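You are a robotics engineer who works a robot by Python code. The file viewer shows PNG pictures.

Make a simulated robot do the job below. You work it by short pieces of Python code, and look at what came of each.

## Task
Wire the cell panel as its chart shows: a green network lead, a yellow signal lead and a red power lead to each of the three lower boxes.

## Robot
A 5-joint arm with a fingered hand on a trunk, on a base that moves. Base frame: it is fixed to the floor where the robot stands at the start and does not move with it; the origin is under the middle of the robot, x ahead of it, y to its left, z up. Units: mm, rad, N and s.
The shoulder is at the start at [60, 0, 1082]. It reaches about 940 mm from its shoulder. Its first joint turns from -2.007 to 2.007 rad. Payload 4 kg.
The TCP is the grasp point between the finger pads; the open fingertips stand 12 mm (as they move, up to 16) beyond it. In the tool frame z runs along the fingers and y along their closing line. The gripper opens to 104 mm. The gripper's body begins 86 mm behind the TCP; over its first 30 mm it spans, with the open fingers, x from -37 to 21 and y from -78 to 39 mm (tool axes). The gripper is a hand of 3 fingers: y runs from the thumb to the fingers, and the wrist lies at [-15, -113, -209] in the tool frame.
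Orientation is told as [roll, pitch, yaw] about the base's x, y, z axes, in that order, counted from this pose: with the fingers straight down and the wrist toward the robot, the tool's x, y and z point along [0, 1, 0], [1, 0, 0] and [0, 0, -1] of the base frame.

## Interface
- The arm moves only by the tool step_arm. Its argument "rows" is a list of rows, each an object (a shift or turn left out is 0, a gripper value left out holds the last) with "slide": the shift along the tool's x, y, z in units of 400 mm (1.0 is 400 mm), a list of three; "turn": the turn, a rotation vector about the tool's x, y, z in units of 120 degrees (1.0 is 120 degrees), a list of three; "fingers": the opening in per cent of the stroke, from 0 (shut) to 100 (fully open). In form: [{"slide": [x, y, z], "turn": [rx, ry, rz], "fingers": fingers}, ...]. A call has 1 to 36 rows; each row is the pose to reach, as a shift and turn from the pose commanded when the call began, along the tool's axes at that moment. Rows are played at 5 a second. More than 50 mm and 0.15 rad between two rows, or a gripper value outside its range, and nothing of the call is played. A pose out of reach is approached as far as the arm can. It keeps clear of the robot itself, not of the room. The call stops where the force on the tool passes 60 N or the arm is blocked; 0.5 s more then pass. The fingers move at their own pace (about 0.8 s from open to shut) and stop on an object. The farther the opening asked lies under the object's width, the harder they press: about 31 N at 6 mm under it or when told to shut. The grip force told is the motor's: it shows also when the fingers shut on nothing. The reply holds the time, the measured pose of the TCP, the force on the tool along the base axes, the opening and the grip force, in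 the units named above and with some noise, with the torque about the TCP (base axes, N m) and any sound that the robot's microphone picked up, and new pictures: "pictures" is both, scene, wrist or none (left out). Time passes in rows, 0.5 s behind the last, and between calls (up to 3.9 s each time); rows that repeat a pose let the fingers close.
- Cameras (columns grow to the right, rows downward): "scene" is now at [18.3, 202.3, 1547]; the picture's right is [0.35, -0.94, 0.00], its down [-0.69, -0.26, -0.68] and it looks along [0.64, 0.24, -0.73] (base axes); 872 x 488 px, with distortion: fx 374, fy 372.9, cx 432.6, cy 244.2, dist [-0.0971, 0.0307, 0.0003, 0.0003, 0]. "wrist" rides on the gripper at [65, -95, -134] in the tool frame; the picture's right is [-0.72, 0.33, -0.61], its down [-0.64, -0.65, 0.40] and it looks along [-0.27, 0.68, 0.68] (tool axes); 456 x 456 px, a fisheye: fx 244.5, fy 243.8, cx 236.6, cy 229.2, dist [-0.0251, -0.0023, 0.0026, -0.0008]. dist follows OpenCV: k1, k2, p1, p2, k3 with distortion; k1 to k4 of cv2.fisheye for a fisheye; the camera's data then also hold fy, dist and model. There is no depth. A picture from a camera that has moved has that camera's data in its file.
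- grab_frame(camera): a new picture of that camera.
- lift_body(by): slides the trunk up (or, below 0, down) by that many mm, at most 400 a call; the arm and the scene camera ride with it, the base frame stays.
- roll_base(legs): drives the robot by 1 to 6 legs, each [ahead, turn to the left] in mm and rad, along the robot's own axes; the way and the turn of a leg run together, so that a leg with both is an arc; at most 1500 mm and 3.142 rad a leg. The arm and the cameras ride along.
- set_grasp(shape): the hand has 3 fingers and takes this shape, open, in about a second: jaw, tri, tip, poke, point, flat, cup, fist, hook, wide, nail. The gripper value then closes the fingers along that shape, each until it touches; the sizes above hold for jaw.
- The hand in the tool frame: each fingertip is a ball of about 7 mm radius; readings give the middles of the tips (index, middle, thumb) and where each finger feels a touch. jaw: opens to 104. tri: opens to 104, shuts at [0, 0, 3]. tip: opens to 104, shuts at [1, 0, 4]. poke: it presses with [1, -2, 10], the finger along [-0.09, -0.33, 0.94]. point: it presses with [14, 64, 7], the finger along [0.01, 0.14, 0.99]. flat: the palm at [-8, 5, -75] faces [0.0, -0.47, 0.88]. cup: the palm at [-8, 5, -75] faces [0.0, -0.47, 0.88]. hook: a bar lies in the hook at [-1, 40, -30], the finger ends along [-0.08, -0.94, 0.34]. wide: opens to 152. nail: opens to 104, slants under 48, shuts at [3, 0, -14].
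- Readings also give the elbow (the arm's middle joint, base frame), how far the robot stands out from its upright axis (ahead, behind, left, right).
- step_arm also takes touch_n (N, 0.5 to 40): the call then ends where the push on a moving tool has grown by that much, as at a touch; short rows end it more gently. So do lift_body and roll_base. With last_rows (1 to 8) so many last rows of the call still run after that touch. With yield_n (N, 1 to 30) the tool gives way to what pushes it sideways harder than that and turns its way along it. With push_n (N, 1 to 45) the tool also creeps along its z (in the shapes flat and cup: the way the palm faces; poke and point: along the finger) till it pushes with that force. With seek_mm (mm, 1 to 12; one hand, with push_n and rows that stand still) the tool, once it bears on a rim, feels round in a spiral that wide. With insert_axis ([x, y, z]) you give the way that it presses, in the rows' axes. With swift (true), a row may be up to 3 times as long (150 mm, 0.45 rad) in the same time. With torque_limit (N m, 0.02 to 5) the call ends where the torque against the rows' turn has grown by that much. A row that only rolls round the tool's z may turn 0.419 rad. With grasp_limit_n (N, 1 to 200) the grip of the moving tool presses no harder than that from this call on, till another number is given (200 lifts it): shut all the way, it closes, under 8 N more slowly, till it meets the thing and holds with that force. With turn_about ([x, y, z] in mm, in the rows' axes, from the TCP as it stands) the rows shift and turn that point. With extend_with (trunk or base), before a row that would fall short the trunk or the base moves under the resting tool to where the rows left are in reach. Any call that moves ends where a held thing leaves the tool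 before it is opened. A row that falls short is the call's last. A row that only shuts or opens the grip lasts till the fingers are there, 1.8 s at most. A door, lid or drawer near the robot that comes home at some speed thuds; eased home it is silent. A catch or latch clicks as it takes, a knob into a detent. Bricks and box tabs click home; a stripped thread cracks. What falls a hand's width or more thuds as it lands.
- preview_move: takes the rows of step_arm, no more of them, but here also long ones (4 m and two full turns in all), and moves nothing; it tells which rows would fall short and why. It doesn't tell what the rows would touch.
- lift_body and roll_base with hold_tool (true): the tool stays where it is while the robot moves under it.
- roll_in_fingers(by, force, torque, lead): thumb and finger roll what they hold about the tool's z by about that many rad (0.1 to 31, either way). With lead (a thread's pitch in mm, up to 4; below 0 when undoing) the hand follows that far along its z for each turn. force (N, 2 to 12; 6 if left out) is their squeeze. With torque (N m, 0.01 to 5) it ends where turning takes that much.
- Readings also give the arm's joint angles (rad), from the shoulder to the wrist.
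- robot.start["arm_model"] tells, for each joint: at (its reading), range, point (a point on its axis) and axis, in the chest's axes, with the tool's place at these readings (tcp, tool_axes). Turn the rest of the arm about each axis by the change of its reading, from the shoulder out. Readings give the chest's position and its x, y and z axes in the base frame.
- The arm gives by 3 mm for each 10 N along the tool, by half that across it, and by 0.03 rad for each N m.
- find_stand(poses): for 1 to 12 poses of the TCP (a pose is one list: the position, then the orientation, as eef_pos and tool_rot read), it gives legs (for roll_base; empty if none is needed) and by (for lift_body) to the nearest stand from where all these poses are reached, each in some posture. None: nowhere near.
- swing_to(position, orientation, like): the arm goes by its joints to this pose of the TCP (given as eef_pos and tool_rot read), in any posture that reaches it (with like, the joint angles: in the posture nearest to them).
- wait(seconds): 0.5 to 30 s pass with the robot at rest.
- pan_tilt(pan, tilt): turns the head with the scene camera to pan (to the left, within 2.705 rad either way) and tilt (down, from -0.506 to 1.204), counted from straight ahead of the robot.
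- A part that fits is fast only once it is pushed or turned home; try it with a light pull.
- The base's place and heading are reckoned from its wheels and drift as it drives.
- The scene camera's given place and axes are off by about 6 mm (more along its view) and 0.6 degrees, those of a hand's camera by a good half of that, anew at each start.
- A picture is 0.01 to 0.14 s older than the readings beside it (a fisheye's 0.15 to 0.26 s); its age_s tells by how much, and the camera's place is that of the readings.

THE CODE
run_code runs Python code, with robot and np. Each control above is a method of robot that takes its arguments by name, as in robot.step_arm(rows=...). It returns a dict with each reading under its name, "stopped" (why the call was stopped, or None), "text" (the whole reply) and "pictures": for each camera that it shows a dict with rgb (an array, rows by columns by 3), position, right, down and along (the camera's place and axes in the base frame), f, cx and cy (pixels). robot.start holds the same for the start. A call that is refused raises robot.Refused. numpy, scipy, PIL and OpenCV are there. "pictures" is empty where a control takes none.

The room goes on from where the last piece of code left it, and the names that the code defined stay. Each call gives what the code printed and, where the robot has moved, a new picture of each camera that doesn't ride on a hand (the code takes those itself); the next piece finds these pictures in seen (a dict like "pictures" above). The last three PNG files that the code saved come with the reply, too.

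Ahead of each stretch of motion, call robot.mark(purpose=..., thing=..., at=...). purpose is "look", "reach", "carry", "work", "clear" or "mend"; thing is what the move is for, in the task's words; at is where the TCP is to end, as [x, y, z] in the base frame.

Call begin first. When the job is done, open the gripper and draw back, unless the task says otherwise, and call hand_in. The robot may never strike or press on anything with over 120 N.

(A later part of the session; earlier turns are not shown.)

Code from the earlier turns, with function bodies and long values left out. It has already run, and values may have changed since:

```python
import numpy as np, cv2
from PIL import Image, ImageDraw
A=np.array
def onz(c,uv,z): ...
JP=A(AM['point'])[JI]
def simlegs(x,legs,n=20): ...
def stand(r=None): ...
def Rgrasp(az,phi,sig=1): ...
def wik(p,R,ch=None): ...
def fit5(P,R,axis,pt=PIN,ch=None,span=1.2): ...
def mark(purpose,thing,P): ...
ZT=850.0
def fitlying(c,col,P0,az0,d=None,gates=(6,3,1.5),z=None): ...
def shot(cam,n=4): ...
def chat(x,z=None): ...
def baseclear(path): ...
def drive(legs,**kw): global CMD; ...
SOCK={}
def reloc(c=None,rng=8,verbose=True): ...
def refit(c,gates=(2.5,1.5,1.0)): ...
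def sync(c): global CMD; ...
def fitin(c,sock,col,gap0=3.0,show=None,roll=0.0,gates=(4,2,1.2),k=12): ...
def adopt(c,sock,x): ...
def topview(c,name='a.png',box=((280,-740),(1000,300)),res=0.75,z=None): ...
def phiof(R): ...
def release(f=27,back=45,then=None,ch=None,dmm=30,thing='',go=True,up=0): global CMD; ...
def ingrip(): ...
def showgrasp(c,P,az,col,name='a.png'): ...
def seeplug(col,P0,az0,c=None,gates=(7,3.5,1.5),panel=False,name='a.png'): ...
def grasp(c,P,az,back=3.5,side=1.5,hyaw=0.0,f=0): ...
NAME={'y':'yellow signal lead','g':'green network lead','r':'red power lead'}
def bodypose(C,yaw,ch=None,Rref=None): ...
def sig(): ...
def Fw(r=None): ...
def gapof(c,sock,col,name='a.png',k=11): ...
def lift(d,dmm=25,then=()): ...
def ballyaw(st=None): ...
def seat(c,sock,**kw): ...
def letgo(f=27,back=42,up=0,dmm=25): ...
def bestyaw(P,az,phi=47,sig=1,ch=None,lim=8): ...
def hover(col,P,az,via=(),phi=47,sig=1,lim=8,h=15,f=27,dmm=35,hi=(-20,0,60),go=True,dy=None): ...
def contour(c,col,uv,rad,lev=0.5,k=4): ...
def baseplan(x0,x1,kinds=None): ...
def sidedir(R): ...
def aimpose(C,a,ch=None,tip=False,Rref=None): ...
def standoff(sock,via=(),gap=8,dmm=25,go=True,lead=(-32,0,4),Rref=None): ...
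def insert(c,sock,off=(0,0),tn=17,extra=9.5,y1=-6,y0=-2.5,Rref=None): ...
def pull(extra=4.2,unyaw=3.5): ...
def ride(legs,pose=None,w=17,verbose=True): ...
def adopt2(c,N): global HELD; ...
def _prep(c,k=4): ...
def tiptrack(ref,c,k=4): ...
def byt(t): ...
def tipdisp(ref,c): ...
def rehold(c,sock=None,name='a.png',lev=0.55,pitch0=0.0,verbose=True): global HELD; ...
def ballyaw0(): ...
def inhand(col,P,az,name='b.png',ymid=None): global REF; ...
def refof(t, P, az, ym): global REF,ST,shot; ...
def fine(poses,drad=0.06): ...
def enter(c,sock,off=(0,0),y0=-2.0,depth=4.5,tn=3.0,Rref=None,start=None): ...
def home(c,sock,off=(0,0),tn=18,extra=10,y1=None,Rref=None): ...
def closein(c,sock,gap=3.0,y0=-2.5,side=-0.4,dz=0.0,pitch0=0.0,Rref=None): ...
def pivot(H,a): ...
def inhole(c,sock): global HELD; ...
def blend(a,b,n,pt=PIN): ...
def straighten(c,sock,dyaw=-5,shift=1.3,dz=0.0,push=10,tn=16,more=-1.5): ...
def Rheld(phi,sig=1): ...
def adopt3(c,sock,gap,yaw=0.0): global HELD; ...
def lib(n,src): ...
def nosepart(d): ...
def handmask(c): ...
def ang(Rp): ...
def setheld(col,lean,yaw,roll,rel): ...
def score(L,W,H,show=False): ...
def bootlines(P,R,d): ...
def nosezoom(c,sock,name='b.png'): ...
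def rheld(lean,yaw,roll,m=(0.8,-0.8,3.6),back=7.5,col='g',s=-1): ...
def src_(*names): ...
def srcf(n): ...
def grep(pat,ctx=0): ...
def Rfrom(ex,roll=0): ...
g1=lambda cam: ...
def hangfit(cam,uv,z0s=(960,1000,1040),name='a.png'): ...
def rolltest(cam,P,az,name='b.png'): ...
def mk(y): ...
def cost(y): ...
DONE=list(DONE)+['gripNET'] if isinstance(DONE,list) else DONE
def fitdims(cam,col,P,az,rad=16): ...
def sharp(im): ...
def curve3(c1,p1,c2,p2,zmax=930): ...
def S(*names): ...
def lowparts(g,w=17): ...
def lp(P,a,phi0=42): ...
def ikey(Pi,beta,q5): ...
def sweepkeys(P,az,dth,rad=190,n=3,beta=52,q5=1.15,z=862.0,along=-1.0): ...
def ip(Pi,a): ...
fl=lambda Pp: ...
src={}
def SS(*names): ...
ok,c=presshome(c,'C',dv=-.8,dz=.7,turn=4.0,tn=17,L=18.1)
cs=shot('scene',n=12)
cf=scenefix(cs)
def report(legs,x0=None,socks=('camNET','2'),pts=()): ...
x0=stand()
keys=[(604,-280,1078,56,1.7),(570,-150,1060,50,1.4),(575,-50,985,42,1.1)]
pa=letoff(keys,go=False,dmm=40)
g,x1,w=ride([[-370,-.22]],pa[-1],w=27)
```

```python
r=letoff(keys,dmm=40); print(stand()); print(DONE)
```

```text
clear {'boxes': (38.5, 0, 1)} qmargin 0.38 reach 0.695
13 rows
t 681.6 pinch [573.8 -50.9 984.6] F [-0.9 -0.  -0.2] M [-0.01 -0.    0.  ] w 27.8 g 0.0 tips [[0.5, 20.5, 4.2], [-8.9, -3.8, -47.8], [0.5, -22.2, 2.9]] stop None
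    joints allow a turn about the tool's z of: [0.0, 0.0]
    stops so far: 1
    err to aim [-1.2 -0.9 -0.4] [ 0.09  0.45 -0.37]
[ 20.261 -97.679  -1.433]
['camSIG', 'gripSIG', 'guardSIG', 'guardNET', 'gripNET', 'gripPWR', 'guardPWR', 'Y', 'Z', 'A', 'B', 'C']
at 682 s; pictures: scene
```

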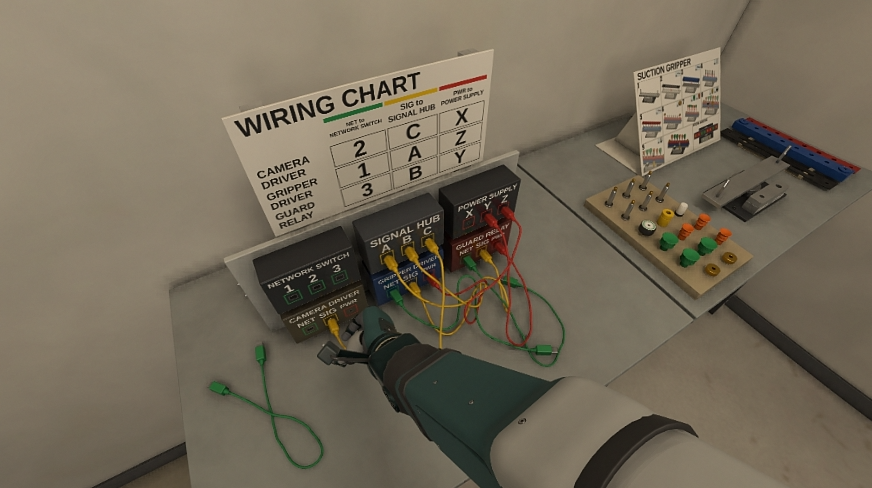

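```python
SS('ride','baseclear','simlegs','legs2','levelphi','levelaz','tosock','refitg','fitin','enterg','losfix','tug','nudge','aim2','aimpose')
x1=report([[-380,-.22]],pts=[(678,183,859.5)])
for L in (-300,-330,-375):
    for t in (-.6,-.75,-.9):
        report([[L,t]],x0=x1)
```

```text
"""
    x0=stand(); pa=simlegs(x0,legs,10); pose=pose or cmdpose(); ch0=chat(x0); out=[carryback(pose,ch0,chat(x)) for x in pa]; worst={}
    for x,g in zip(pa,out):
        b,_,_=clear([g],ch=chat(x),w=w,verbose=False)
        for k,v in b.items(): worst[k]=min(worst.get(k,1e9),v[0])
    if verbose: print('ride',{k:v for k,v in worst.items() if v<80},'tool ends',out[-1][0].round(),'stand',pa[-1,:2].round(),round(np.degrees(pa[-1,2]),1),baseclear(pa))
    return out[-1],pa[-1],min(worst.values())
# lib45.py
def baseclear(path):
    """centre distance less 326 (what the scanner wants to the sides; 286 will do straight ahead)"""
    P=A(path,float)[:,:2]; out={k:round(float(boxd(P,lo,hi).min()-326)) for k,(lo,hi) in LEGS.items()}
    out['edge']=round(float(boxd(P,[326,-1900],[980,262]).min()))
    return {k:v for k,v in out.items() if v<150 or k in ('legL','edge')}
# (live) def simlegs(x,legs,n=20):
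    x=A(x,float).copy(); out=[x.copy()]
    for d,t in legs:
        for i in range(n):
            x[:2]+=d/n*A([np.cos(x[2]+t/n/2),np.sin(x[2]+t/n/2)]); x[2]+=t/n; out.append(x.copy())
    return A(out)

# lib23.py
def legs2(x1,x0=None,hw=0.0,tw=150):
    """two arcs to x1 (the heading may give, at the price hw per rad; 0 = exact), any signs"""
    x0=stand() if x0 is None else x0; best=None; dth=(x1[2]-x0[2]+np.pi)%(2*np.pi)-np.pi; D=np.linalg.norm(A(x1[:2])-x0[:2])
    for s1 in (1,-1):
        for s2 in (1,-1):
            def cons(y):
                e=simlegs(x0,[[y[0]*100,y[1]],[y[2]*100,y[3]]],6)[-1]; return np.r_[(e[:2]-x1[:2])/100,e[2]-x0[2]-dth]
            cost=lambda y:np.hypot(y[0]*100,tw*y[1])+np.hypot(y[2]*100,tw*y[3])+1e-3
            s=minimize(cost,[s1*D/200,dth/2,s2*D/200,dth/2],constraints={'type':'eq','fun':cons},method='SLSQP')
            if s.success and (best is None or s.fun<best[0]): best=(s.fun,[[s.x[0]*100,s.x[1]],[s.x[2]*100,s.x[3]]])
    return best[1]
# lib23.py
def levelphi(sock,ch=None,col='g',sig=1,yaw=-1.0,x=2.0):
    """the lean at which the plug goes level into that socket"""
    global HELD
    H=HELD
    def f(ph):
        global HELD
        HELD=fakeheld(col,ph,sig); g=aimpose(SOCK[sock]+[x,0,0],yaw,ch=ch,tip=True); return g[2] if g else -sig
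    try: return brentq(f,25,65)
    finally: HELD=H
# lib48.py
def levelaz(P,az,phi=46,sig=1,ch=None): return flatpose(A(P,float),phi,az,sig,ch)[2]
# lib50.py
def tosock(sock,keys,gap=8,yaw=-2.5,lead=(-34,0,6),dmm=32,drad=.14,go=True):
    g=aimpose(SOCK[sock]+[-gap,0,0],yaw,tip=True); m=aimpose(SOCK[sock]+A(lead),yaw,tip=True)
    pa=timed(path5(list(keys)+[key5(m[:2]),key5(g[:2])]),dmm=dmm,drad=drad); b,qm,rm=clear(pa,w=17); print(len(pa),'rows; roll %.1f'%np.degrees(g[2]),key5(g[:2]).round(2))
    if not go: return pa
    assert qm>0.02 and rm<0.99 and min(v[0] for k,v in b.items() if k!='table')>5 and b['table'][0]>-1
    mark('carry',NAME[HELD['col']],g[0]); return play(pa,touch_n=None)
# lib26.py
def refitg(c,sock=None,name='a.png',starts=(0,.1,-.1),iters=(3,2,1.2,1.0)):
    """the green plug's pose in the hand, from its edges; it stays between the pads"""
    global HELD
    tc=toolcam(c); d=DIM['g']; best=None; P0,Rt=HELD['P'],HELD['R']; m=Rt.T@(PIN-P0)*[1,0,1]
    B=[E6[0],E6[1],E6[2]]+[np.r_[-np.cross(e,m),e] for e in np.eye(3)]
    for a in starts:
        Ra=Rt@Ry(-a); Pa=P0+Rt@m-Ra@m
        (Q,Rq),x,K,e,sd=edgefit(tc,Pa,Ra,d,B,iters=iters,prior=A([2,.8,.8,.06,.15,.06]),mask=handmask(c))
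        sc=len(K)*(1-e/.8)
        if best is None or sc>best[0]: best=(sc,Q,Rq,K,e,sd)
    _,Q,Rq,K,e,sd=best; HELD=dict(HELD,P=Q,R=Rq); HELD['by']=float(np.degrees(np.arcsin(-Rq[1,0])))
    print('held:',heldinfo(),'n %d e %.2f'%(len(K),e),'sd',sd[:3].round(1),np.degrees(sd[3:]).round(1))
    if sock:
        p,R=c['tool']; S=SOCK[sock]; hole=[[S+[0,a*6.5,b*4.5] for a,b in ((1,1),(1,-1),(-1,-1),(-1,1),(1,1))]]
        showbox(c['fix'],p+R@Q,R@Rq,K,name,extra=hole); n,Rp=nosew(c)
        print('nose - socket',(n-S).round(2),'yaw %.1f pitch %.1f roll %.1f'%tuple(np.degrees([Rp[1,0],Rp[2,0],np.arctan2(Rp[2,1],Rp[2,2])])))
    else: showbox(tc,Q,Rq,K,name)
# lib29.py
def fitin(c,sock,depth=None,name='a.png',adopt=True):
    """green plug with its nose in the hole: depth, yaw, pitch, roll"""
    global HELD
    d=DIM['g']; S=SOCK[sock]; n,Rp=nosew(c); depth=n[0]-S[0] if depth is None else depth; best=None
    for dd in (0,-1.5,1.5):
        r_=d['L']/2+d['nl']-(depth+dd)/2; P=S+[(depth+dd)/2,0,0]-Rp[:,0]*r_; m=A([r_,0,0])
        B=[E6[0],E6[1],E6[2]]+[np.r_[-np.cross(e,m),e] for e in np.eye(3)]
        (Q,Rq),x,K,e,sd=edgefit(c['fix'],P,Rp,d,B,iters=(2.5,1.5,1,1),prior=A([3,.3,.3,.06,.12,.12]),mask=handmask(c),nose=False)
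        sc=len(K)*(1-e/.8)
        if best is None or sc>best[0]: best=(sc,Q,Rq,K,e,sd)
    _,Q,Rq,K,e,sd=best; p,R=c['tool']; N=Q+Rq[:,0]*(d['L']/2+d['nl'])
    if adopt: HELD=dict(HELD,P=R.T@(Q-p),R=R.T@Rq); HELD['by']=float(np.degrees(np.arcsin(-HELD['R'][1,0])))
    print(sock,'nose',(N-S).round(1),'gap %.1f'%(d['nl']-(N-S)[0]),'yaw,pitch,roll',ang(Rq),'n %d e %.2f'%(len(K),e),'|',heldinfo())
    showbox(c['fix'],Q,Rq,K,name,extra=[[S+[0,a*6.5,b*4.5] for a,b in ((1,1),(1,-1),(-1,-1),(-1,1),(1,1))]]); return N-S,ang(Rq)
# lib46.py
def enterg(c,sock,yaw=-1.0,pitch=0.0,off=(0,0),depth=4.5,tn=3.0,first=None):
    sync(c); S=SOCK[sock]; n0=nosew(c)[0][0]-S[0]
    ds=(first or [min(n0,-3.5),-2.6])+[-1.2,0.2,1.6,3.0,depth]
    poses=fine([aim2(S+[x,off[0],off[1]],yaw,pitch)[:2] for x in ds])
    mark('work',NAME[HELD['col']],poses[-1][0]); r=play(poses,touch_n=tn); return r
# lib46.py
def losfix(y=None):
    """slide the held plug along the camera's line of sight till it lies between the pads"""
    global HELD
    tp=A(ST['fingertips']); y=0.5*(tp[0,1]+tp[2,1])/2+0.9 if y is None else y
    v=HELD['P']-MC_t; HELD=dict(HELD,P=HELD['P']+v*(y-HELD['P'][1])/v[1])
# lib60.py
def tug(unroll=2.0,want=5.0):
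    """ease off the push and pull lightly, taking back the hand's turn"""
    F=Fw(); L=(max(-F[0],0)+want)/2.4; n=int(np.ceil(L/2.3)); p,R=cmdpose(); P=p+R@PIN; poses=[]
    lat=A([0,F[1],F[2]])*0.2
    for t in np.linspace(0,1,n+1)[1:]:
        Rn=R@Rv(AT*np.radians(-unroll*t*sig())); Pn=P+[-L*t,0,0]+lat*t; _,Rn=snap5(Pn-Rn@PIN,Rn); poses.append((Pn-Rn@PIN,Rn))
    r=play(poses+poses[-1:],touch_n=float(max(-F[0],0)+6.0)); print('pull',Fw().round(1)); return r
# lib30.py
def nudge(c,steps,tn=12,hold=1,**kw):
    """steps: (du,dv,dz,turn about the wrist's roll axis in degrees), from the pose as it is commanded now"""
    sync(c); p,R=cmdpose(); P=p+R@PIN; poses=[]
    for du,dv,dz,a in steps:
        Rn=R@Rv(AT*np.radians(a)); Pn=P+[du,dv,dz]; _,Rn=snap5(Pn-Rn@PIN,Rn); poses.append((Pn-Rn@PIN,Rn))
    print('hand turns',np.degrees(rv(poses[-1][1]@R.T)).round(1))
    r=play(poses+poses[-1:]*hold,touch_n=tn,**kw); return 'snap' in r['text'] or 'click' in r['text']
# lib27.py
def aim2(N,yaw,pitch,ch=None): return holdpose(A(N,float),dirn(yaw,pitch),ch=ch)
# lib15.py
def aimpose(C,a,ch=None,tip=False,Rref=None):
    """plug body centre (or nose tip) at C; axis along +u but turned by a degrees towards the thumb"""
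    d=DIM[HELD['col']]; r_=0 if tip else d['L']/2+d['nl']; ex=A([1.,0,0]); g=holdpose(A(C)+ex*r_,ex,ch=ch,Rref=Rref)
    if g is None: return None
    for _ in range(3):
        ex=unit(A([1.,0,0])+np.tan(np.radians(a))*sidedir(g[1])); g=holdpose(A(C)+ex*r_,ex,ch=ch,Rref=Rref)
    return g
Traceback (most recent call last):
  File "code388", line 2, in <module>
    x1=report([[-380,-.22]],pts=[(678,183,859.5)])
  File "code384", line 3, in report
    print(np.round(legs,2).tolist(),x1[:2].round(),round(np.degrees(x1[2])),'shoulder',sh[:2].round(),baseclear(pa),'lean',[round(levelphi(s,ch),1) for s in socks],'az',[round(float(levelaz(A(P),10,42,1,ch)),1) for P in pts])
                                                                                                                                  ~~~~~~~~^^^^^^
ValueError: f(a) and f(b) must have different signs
at 682 s; pictures: none, as the robot has not moved
```

```python
lib(70,'''
def lphi(s,ch):
    try: return round(levelphi(s,ch),1)
    except Exception: return None
def report(legs,x0=None,socks=('camNET','2'),pts=(),az=40):
    x0=stand() if x0 is None else x0; pa=simlegs(x0,legs); x1=pa[-1]; ch=chat(x1); sh=ch[0]+ch[1]@JP[1]; azs=[]
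    for P in pts:
        try: azs.append(round(float(levelaz(A(P),az,44,1,ch)),1))
        except Exception: azs.append(None)
    print(np.round(legs,2).tolist(),x1[:2].round(),round(np.degrees(x1[2])),'shoulder',sh[:2].round(),baseclear(pa),'lean',[lphi(s,ch) for s in socks],'az@44',azs)
    return x1
''')
x1=report([[-380,-.22]],pts=[(678,183,859.5)])
for L in (-300,-330,-375):
    for t in (-.6,-.75,-.9):
        report([[L,t]],x0=x1)
ride([[-380,-.22]])
```

```text
[[-380.0, -0.22]] [ 10. 281.] -95 shoulder [  5. 222.] {'legL': 45, 'barL': 67, 'edge': 306} lean [None, None] az@44 [40.6]
[[-300.0, -0.6]] [120. 556.] -129 shoulder [ 82. 509.] {'legL': 46, 'barL': 68, 'edge': 317} lean [51.5, 46.6] az@44 []
[[-300.0, -0.75]] [139. 544.] -138 shoulder [ 95. 504.] {'legL': 46, 'barL': 68, 'edge': 316} lean [50.5, 45.7] az@44 []
[[-300.0, -0.9]] [157. 531.] -146 shoulder [107. 498.] {'legL': 46, 'barL': 63, 'edge': 315} lean [49.7, 45.0] az@44 []
[[-330.0, -0.6]] [131. 583.] -129 shoulder [ 93. 536.] {'legL': 46, 'barL': 68, 'edge': 317} lean [47.0, 42.9] az@44 []
[[-330.0, -0.75]] [152. 571.] -138 shoulder [108. 530.] {'legL': 46, 'barL': 68, 'edge': 317} lean [46.0, 42.0] az@44 []
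[[-330.0, -0.9]] [172. 556.] -146 shoulder [122. 523.] {'legL': 46, 'barL': 68, 'edge': 316} lean [45.2, 41.3] az@44 []
[[-375.0, -0.6]] [148. 624.] -129 shoulder [110. 578.] {'legL': 46, 'barL': 68, 'edge': 317} lean [41.5, 38.3] az@44 []
[[-375.0, -0.75]] [172. 610.] -138 shoulder [127. 570.] {'legL': 46, 'barL': 68, 'edge': 317} lean [40.5, 37.4] az@44 []
[[-375.0, -0.9]] [194. 594.] -146 shoulder [144. 560.] {'legL': 46, 'barL': 68, 'edge': 317} lean [39.6, 36.6] az@44 []
ride {} tool ends [560. 205. 987.] stand [ 10. 281.] -94.7 {'legL': 45, 'barL': 67, 'edge': 306}
at 682 s; pictures: none, as the robot has not moved
```

```python
mark('reach',NAME['g'],[678,183,860]); r=drive([[-380,-.22]]); c=reloc(rng=25); print(stand())
Image.fromarray(c['rgb']).resize((912,912),Image.LANCZOS).save('a.png')
```

```text
t 684.2 pinch [562.4 182.  984.4] F [-0.2 -0.2 -0.1] M [ 0.02  0.02 -0.03] w 27.8 g 0.0 tips [[0.5, 20.5, 4.2], [-8.9, -3.8, -47.8], [0.5, -22.2, 2.9]] stop None
    stops so far: 1
stand [ 12.575 257.521  -1.651] wanted [  9.809 281.413  -1.653]
panel n 66 med px 0.06 shift [-3.9  3.7  2.3] rot [-0.11  0.21  0.2 ] sd [1.77 1.94 1.26]
[  7.944 259.332  -1.648]
Traceback (most recent call last):
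  File "code390", line 2, in <module>
    Image.fromarray(c['rgb']).resize((912,912),Image.LANCZOS).save('a.png')
    ~~~~~~~~~~~~~~~^^^^^^^^^^
TypeError: Cannot handle this data type: (1, 1, 3), <f4
at 684 s; pictures: scene
```

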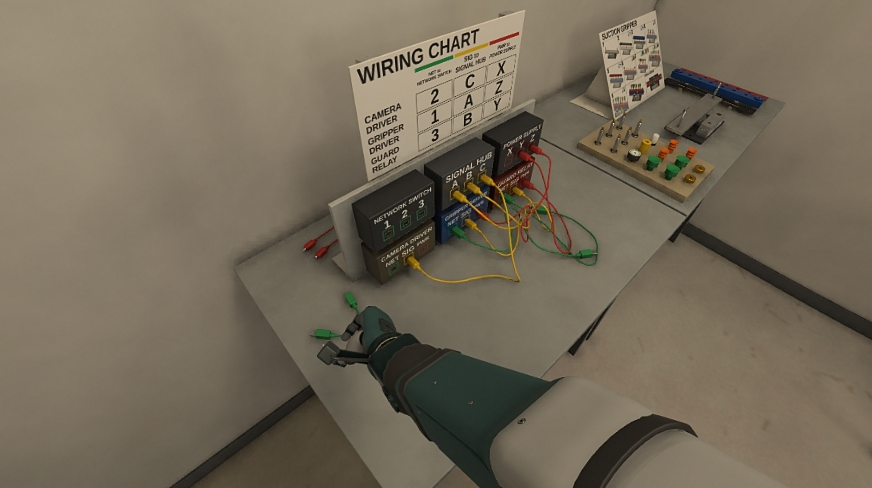

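```python
c,P,az=seeplug('g',A([678,183,ZT+7.2]),40,c=c,gates=(10,5,2))
Image.fromarray(np.clip(c['rgb'],0,255).astype('uint8')).resize((912,912),Image.LANCZOS).save('b.png')
g=lp(A([P[0],P[1],859.5]),np.degrees(az)); print(leanof(g[1],1), key5(g))
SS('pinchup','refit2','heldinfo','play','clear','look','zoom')
```

```text
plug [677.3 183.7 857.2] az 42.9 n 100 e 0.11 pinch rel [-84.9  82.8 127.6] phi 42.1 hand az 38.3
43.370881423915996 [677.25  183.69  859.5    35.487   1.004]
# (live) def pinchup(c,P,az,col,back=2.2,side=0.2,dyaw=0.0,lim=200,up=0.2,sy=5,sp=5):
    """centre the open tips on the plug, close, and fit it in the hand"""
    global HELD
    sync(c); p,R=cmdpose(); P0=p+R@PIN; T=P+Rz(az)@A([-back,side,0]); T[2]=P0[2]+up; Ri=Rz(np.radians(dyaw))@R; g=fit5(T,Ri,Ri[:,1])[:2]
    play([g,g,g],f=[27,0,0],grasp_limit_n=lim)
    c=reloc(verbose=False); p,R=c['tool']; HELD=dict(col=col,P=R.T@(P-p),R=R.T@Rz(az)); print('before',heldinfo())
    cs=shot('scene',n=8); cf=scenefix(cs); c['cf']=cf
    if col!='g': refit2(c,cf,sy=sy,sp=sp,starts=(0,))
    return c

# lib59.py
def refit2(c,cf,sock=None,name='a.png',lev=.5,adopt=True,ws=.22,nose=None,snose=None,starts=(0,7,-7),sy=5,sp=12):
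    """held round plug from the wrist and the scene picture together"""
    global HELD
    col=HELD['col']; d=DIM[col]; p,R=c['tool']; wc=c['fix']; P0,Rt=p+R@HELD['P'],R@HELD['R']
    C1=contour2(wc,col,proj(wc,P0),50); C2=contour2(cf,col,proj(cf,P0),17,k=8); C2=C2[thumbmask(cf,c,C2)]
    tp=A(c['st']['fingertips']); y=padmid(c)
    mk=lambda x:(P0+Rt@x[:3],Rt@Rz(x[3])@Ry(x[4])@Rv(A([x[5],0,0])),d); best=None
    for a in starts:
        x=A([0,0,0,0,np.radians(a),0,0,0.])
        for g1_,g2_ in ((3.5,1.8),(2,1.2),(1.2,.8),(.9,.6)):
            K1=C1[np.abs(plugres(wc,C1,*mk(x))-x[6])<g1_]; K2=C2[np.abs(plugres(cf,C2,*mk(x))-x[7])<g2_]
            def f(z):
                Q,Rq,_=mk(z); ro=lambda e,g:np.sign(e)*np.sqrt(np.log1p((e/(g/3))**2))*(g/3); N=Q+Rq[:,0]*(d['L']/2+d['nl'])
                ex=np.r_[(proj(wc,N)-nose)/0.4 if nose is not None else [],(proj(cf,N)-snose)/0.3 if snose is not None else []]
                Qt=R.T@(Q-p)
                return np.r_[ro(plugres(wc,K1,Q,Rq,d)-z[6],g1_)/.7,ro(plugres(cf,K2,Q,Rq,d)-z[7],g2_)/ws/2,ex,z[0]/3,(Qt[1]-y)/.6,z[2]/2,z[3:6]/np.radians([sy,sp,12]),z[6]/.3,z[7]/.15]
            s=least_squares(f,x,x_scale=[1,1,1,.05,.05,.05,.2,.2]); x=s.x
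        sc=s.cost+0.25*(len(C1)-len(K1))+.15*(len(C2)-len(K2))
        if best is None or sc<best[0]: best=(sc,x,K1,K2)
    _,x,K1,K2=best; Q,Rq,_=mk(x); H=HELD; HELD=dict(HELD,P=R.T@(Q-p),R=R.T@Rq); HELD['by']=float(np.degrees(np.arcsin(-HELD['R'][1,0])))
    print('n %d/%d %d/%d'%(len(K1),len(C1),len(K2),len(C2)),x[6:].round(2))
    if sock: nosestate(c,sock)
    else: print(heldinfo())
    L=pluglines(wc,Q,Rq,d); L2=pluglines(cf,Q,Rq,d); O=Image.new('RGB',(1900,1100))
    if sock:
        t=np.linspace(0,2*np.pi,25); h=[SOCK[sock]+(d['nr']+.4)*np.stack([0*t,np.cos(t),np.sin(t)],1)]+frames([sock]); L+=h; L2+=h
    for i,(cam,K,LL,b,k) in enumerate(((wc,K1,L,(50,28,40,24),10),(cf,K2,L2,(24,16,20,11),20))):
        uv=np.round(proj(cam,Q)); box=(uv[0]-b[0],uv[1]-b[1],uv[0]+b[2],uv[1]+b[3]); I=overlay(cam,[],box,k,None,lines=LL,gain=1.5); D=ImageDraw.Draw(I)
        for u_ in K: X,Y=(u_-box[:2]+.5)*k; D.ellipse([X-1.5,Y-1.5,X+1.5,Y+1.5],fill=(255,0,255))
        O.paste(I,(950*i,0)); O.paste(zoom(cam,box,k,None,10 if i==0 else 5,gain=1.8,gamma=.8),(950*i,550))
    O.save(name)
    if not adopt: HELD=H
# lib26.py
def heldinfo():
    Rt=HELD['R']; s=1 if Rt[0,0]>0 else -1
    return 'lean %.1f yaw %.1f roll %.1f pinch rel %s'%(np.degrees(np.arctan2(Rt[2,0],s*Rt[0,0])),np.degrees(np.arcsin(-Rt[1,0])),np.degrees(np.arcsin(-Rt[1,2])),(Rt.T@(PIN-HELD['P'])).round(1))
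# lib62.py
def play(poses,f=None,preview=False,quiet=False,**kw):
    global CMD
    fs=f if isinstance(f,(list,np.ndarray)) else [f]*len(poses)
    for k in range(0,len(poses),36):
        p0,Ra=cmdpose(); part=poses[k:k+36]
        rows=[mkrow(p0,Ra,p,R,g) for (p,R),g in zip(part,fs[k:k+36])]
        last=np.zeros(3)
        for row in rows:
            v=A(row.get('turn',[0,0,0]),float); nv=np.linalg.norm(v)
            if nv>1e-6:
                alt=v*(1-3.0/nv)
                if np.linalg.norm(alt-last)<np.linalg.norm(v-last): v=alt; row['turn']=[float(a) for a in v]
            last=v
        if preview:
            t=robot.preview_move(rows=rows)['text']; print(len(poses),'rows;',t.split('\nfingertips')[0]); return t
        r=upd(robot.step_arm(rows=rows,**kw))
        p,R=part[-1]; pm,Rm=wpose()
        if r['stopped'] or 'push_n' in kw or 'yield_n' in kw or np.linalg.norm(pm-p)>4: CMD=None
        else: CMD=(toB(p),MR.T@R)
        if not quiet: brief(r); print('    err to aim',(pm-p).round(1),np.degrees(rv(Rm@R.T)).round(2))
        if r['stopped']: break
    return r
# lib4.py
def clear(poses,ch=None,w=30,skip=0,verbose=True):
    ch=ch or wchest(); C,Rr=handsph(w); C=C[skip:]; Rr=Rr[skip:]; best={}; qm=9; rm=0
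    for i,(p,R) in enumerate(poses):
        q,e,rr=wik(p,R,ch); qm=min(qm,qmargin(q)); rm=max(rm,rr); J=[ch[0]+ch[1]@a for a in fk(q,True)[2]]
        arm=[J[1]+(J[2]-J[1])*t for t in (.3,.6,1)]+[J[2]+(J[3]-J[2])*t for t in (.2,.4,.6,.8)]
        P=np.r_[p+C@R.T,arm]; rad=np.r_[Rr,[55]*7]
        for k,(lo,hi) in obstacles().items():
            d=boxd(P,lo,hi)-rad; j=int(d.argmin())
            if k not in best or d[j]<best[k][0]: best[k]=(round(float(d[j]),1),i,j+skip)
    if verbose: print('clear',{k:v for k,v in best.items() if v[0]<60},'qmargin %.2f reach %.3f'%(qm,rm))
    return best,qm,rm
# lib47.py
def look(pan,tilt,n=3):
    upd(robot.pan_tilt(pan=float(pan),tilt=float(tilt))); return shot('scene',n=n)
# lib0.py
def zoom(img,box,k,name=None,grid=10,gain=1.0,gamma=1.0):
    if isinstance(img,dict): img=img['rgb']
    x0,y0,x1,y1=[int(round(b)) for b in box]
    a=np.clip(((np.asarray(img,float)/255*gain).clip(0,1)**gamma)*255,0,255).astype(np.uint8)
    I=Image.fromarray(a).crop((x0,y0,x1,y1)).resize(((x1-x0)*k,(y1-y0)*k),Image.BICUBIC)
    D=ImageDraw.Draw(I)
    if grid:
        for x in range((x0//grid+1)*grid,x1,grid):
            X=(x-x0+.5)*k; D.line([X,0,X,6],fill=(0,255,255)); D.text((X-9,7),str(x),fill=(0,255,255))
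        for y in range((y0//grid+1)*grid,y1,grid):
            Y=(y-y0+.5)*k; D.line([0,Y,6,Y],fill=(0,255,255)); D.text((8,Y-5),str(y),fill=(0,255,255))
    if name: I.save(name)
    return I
at 684 s; pictures: a.png, b.png
```

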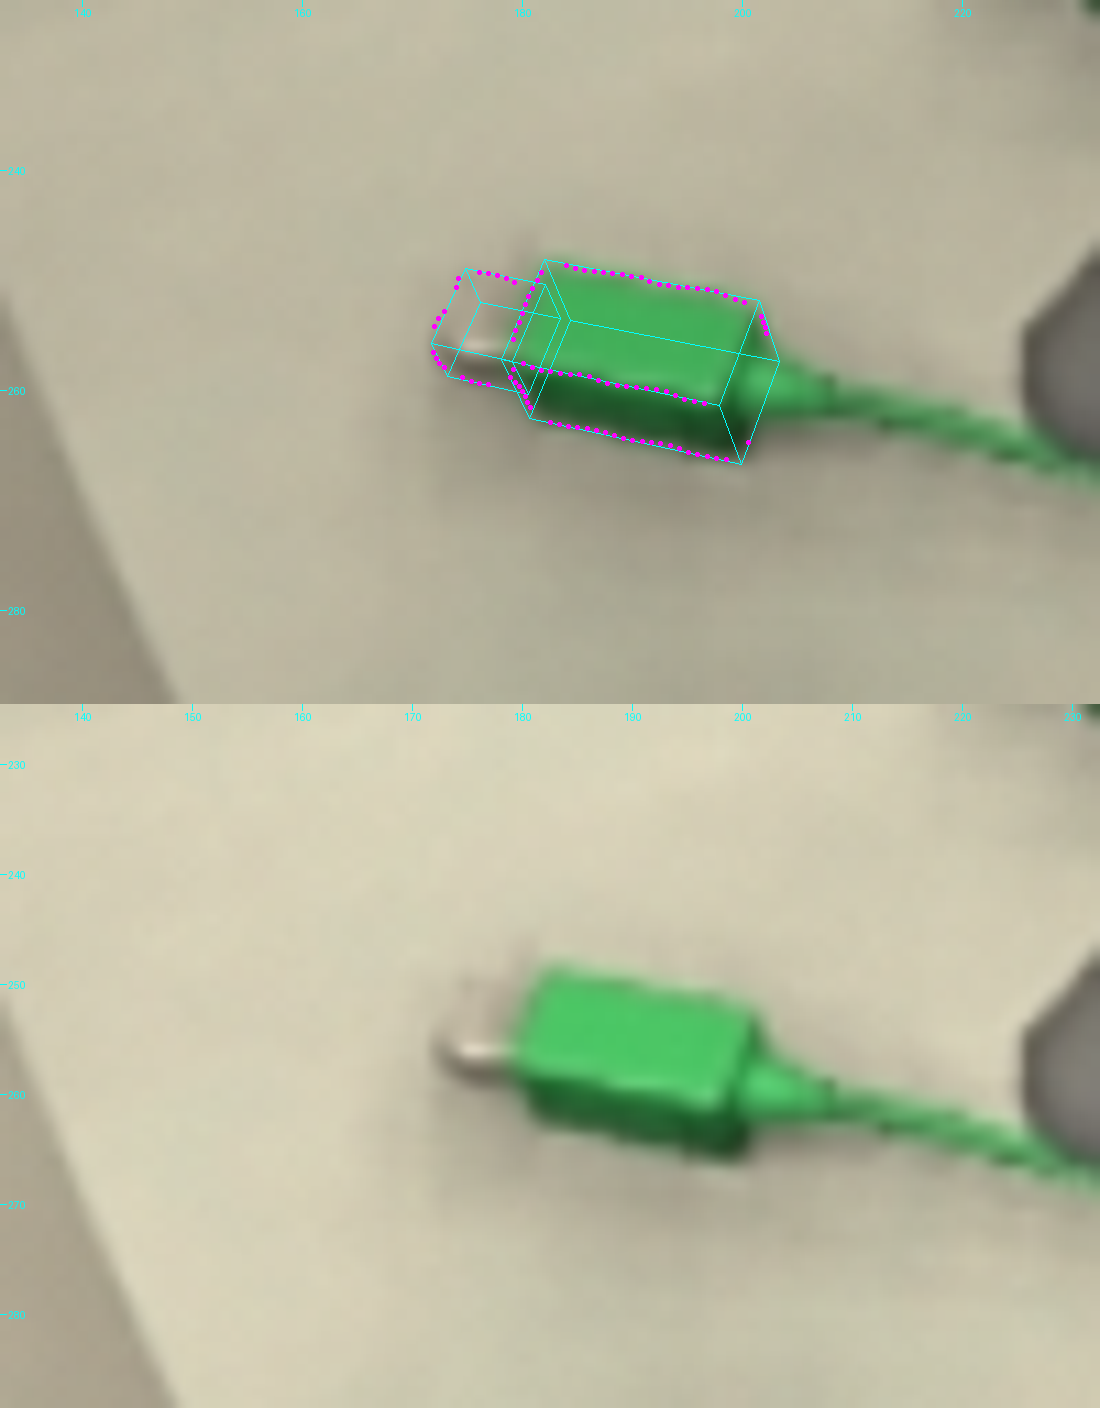

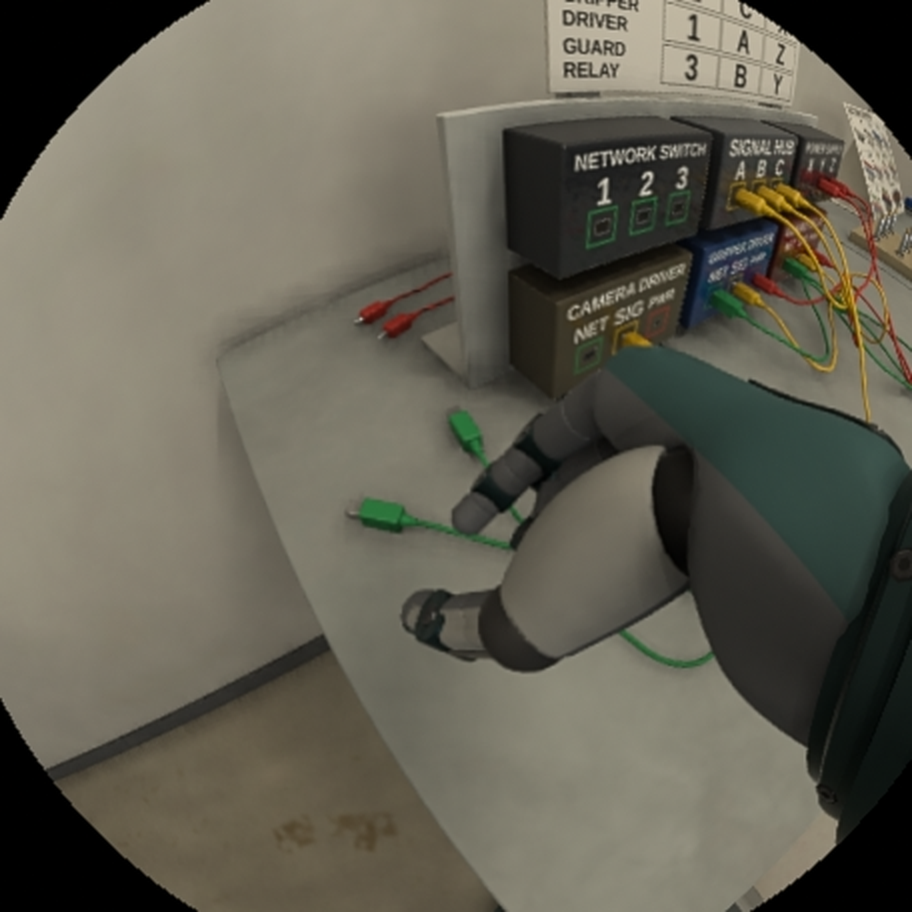

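```python
c,P,az=comedown('g',P,np.degrees(az),via=[(630,175,930,38,1.0)])
```

```text
clear {'table': (19.0, 8, 1)} qmargin 0.39 reach 0.699
9 rows; lean 41.1
t 686.3 pinch [672.8 180.5 872.9] F [-0.6  0.2 -0.4] M [ 0.   -0.03 -0.02] w 27.8 g 0.0 tips [[0.5, 20.5, 4.2], [-8.9, -3.8, -47.8], [0.5, -22.2, 2.9]] stop None
    joints allow a turn about the tool's z of: [0.0, 0.0]
    stops so far: 1
    err to aim [-1.3 -0.3 -3. ] [ 0.2   0.29 -0.25]
panel n 69 med px 0.08 shift [-1.4  3.7  0.1] rot [ 0.   -0.01  0.15] sd [1.22 0.69 0.54]
plug [676.6 185.3 857.2] az 42.7 n 66 e 0.15 pinch rel [-4.5  1.9 17.6] phi 41.0 hand az 44.0
at 686 s; pictures: scene, a.png
```

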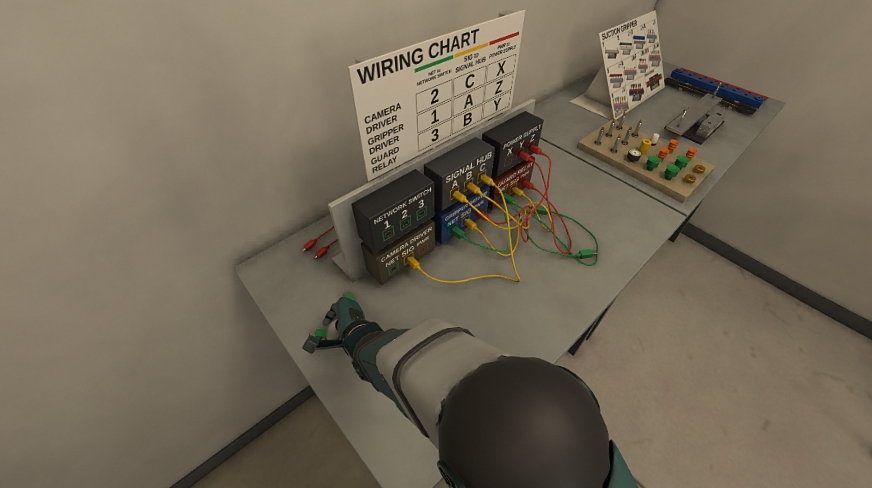

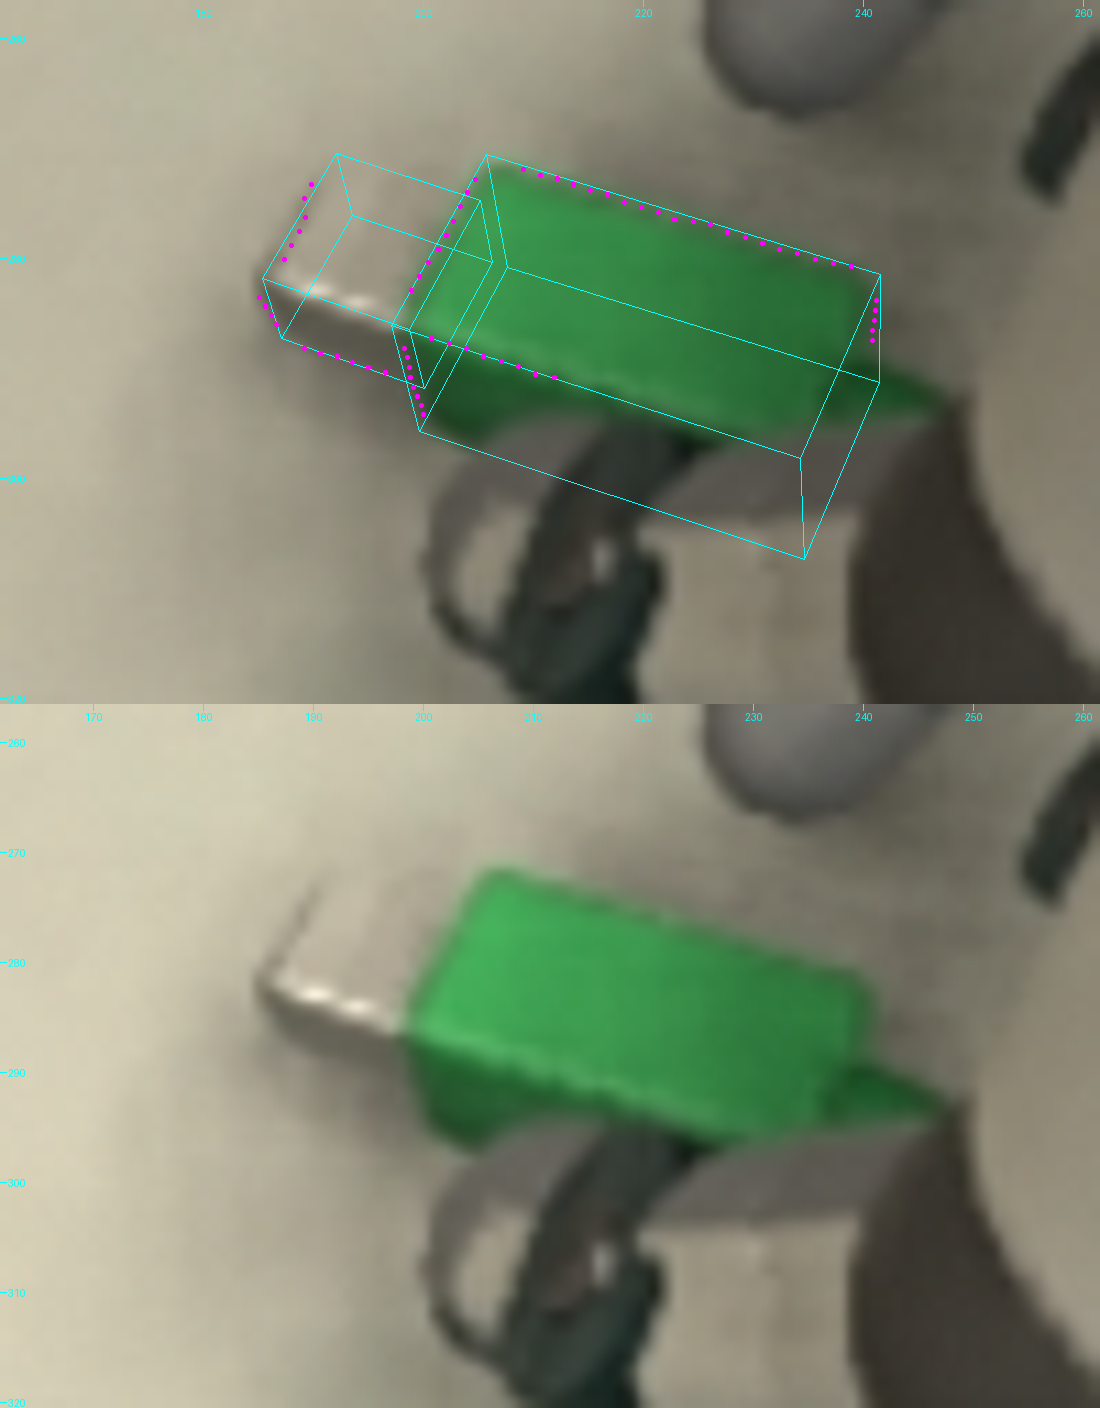

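```python
ok=descend(c,P,az,back=2.3,side=.2,hyaw=np.radians(-1.2)); print(ok)
c,P,az=seeplug('g',P,np.degrees(az),panel=True,spread=(0,),gates=(3,2,1.5))
```

```text
lean -> 43.2
t 688.4 pinch [675.2 184.9 860.1] F [1.3 0.1 1.3] M [0.01 0.   0.01] w 27.8 g 0.1 tips [[0.5, 20.5, 4.2], [-8.9, -3.8, -47.8], [1.5, -22.2, 3.2]] stop stopped in row 8: the force on the tool changed by as much as was asked; the commanded pose now lies on the row's line, as far along as the tool got
    touch: [-, -, [-4.9, -23.4, 11.8]]
    joints allow a turn about the tool's z of: [0.0, 0.0]
    stops so far: 1
    stopped in row 8: the force on the tool changed by as much as was asked; the commanded pose now lies on the row's line, as far along as the tool got
    err to aim [0.4 1.  7.8] [ 0.24 -0.23 -0.14]
True
panel n 77 med px 0.06 shift [ 2.8 -0.2 -0.4] rot [-0.05  0.04 -0.01] sd [0.93 0.6  0.54]
plug [677.  184.5 857.2] az 43.0 n 85 e 0.16 pinch rel [ 0.2 -0.4  1.6] phi 43.3 hand az 42.8
at 688 s; pictures: scene, a.png
```

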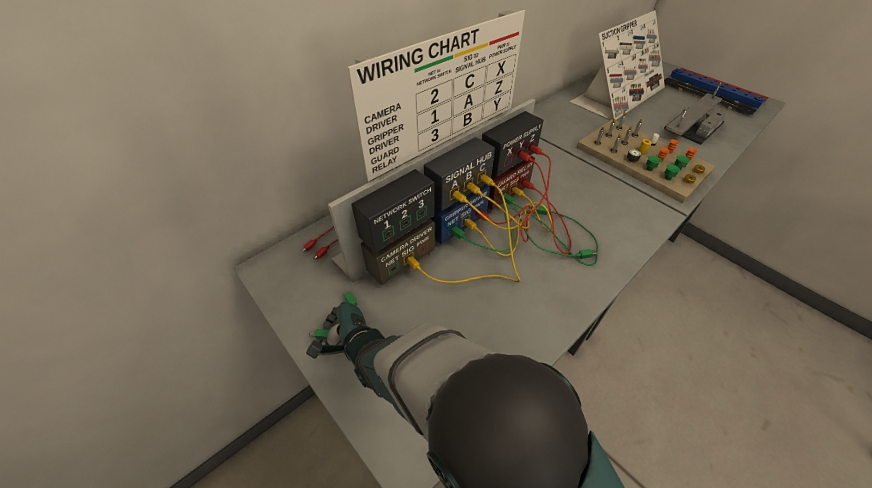

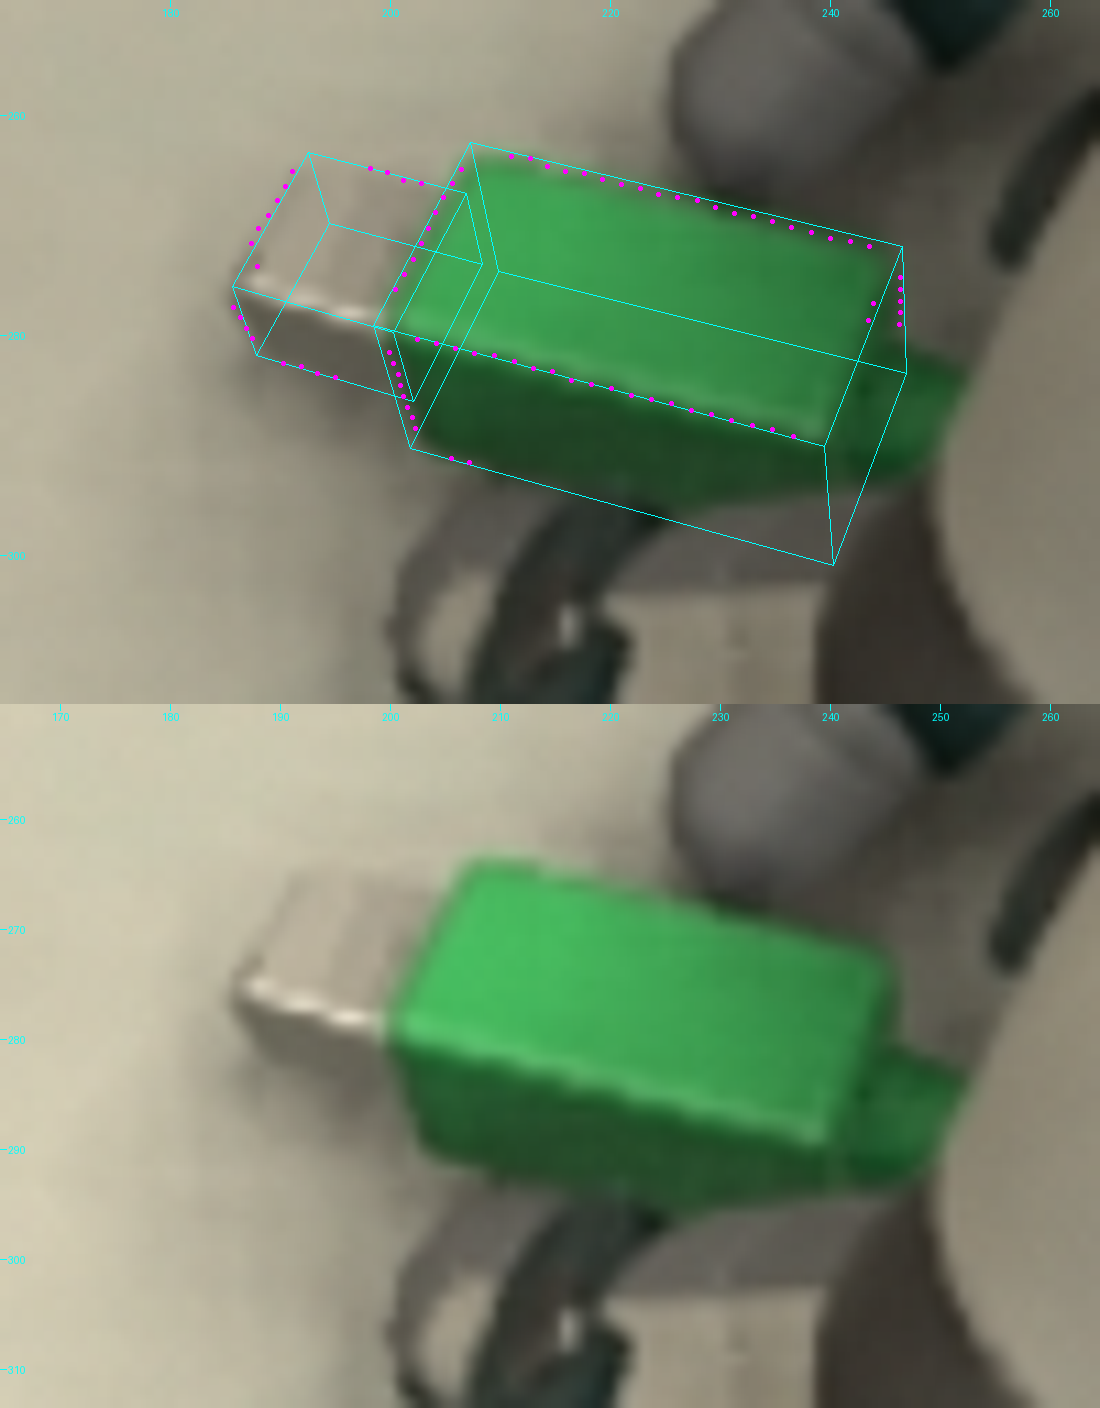

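```python
c=pinchup(c,P,az,'g',back=2.2,up=.3); refitg(c)
```

```text
t 690.3 pinch [675.6 183.8 860. ] F [-0.1 -0.7  0. ] M [-0.01 -0.   -0.01] w 11.6 g 13.7 tips [[0.7, 10.5, 3.7], [-8.9, -3.8, -55.4], [-0.4, -13.7, 3.3]] stop None
    mean force: [0.06, -0.06, -0.07]
    touch: [[0.8, 7.0, 3.9], -, [0.5, -8.1, 3.6]]
    joints allow a turn about the tool's z of: [0.0, 0.0]
    stops so far: 1
    err to aim [0.3 0.7 0.9] [ 0.21 -0.1  -0.15]
before lean 43.2 yaw 0.3 roll 0.2 pinch rel [-2.   0.1  1.9]
scene shift px [0.5 0.4] score 4.4
held: lean 46.1 yaw 3.0 roll 2.4 pinch rel [-1.9  0.2  1.8] n 59 e 0.13 sd [0.3 0.4 0.6] [1.1 1.1 1.3]
at 690 s; pictures: scene, a.png
```

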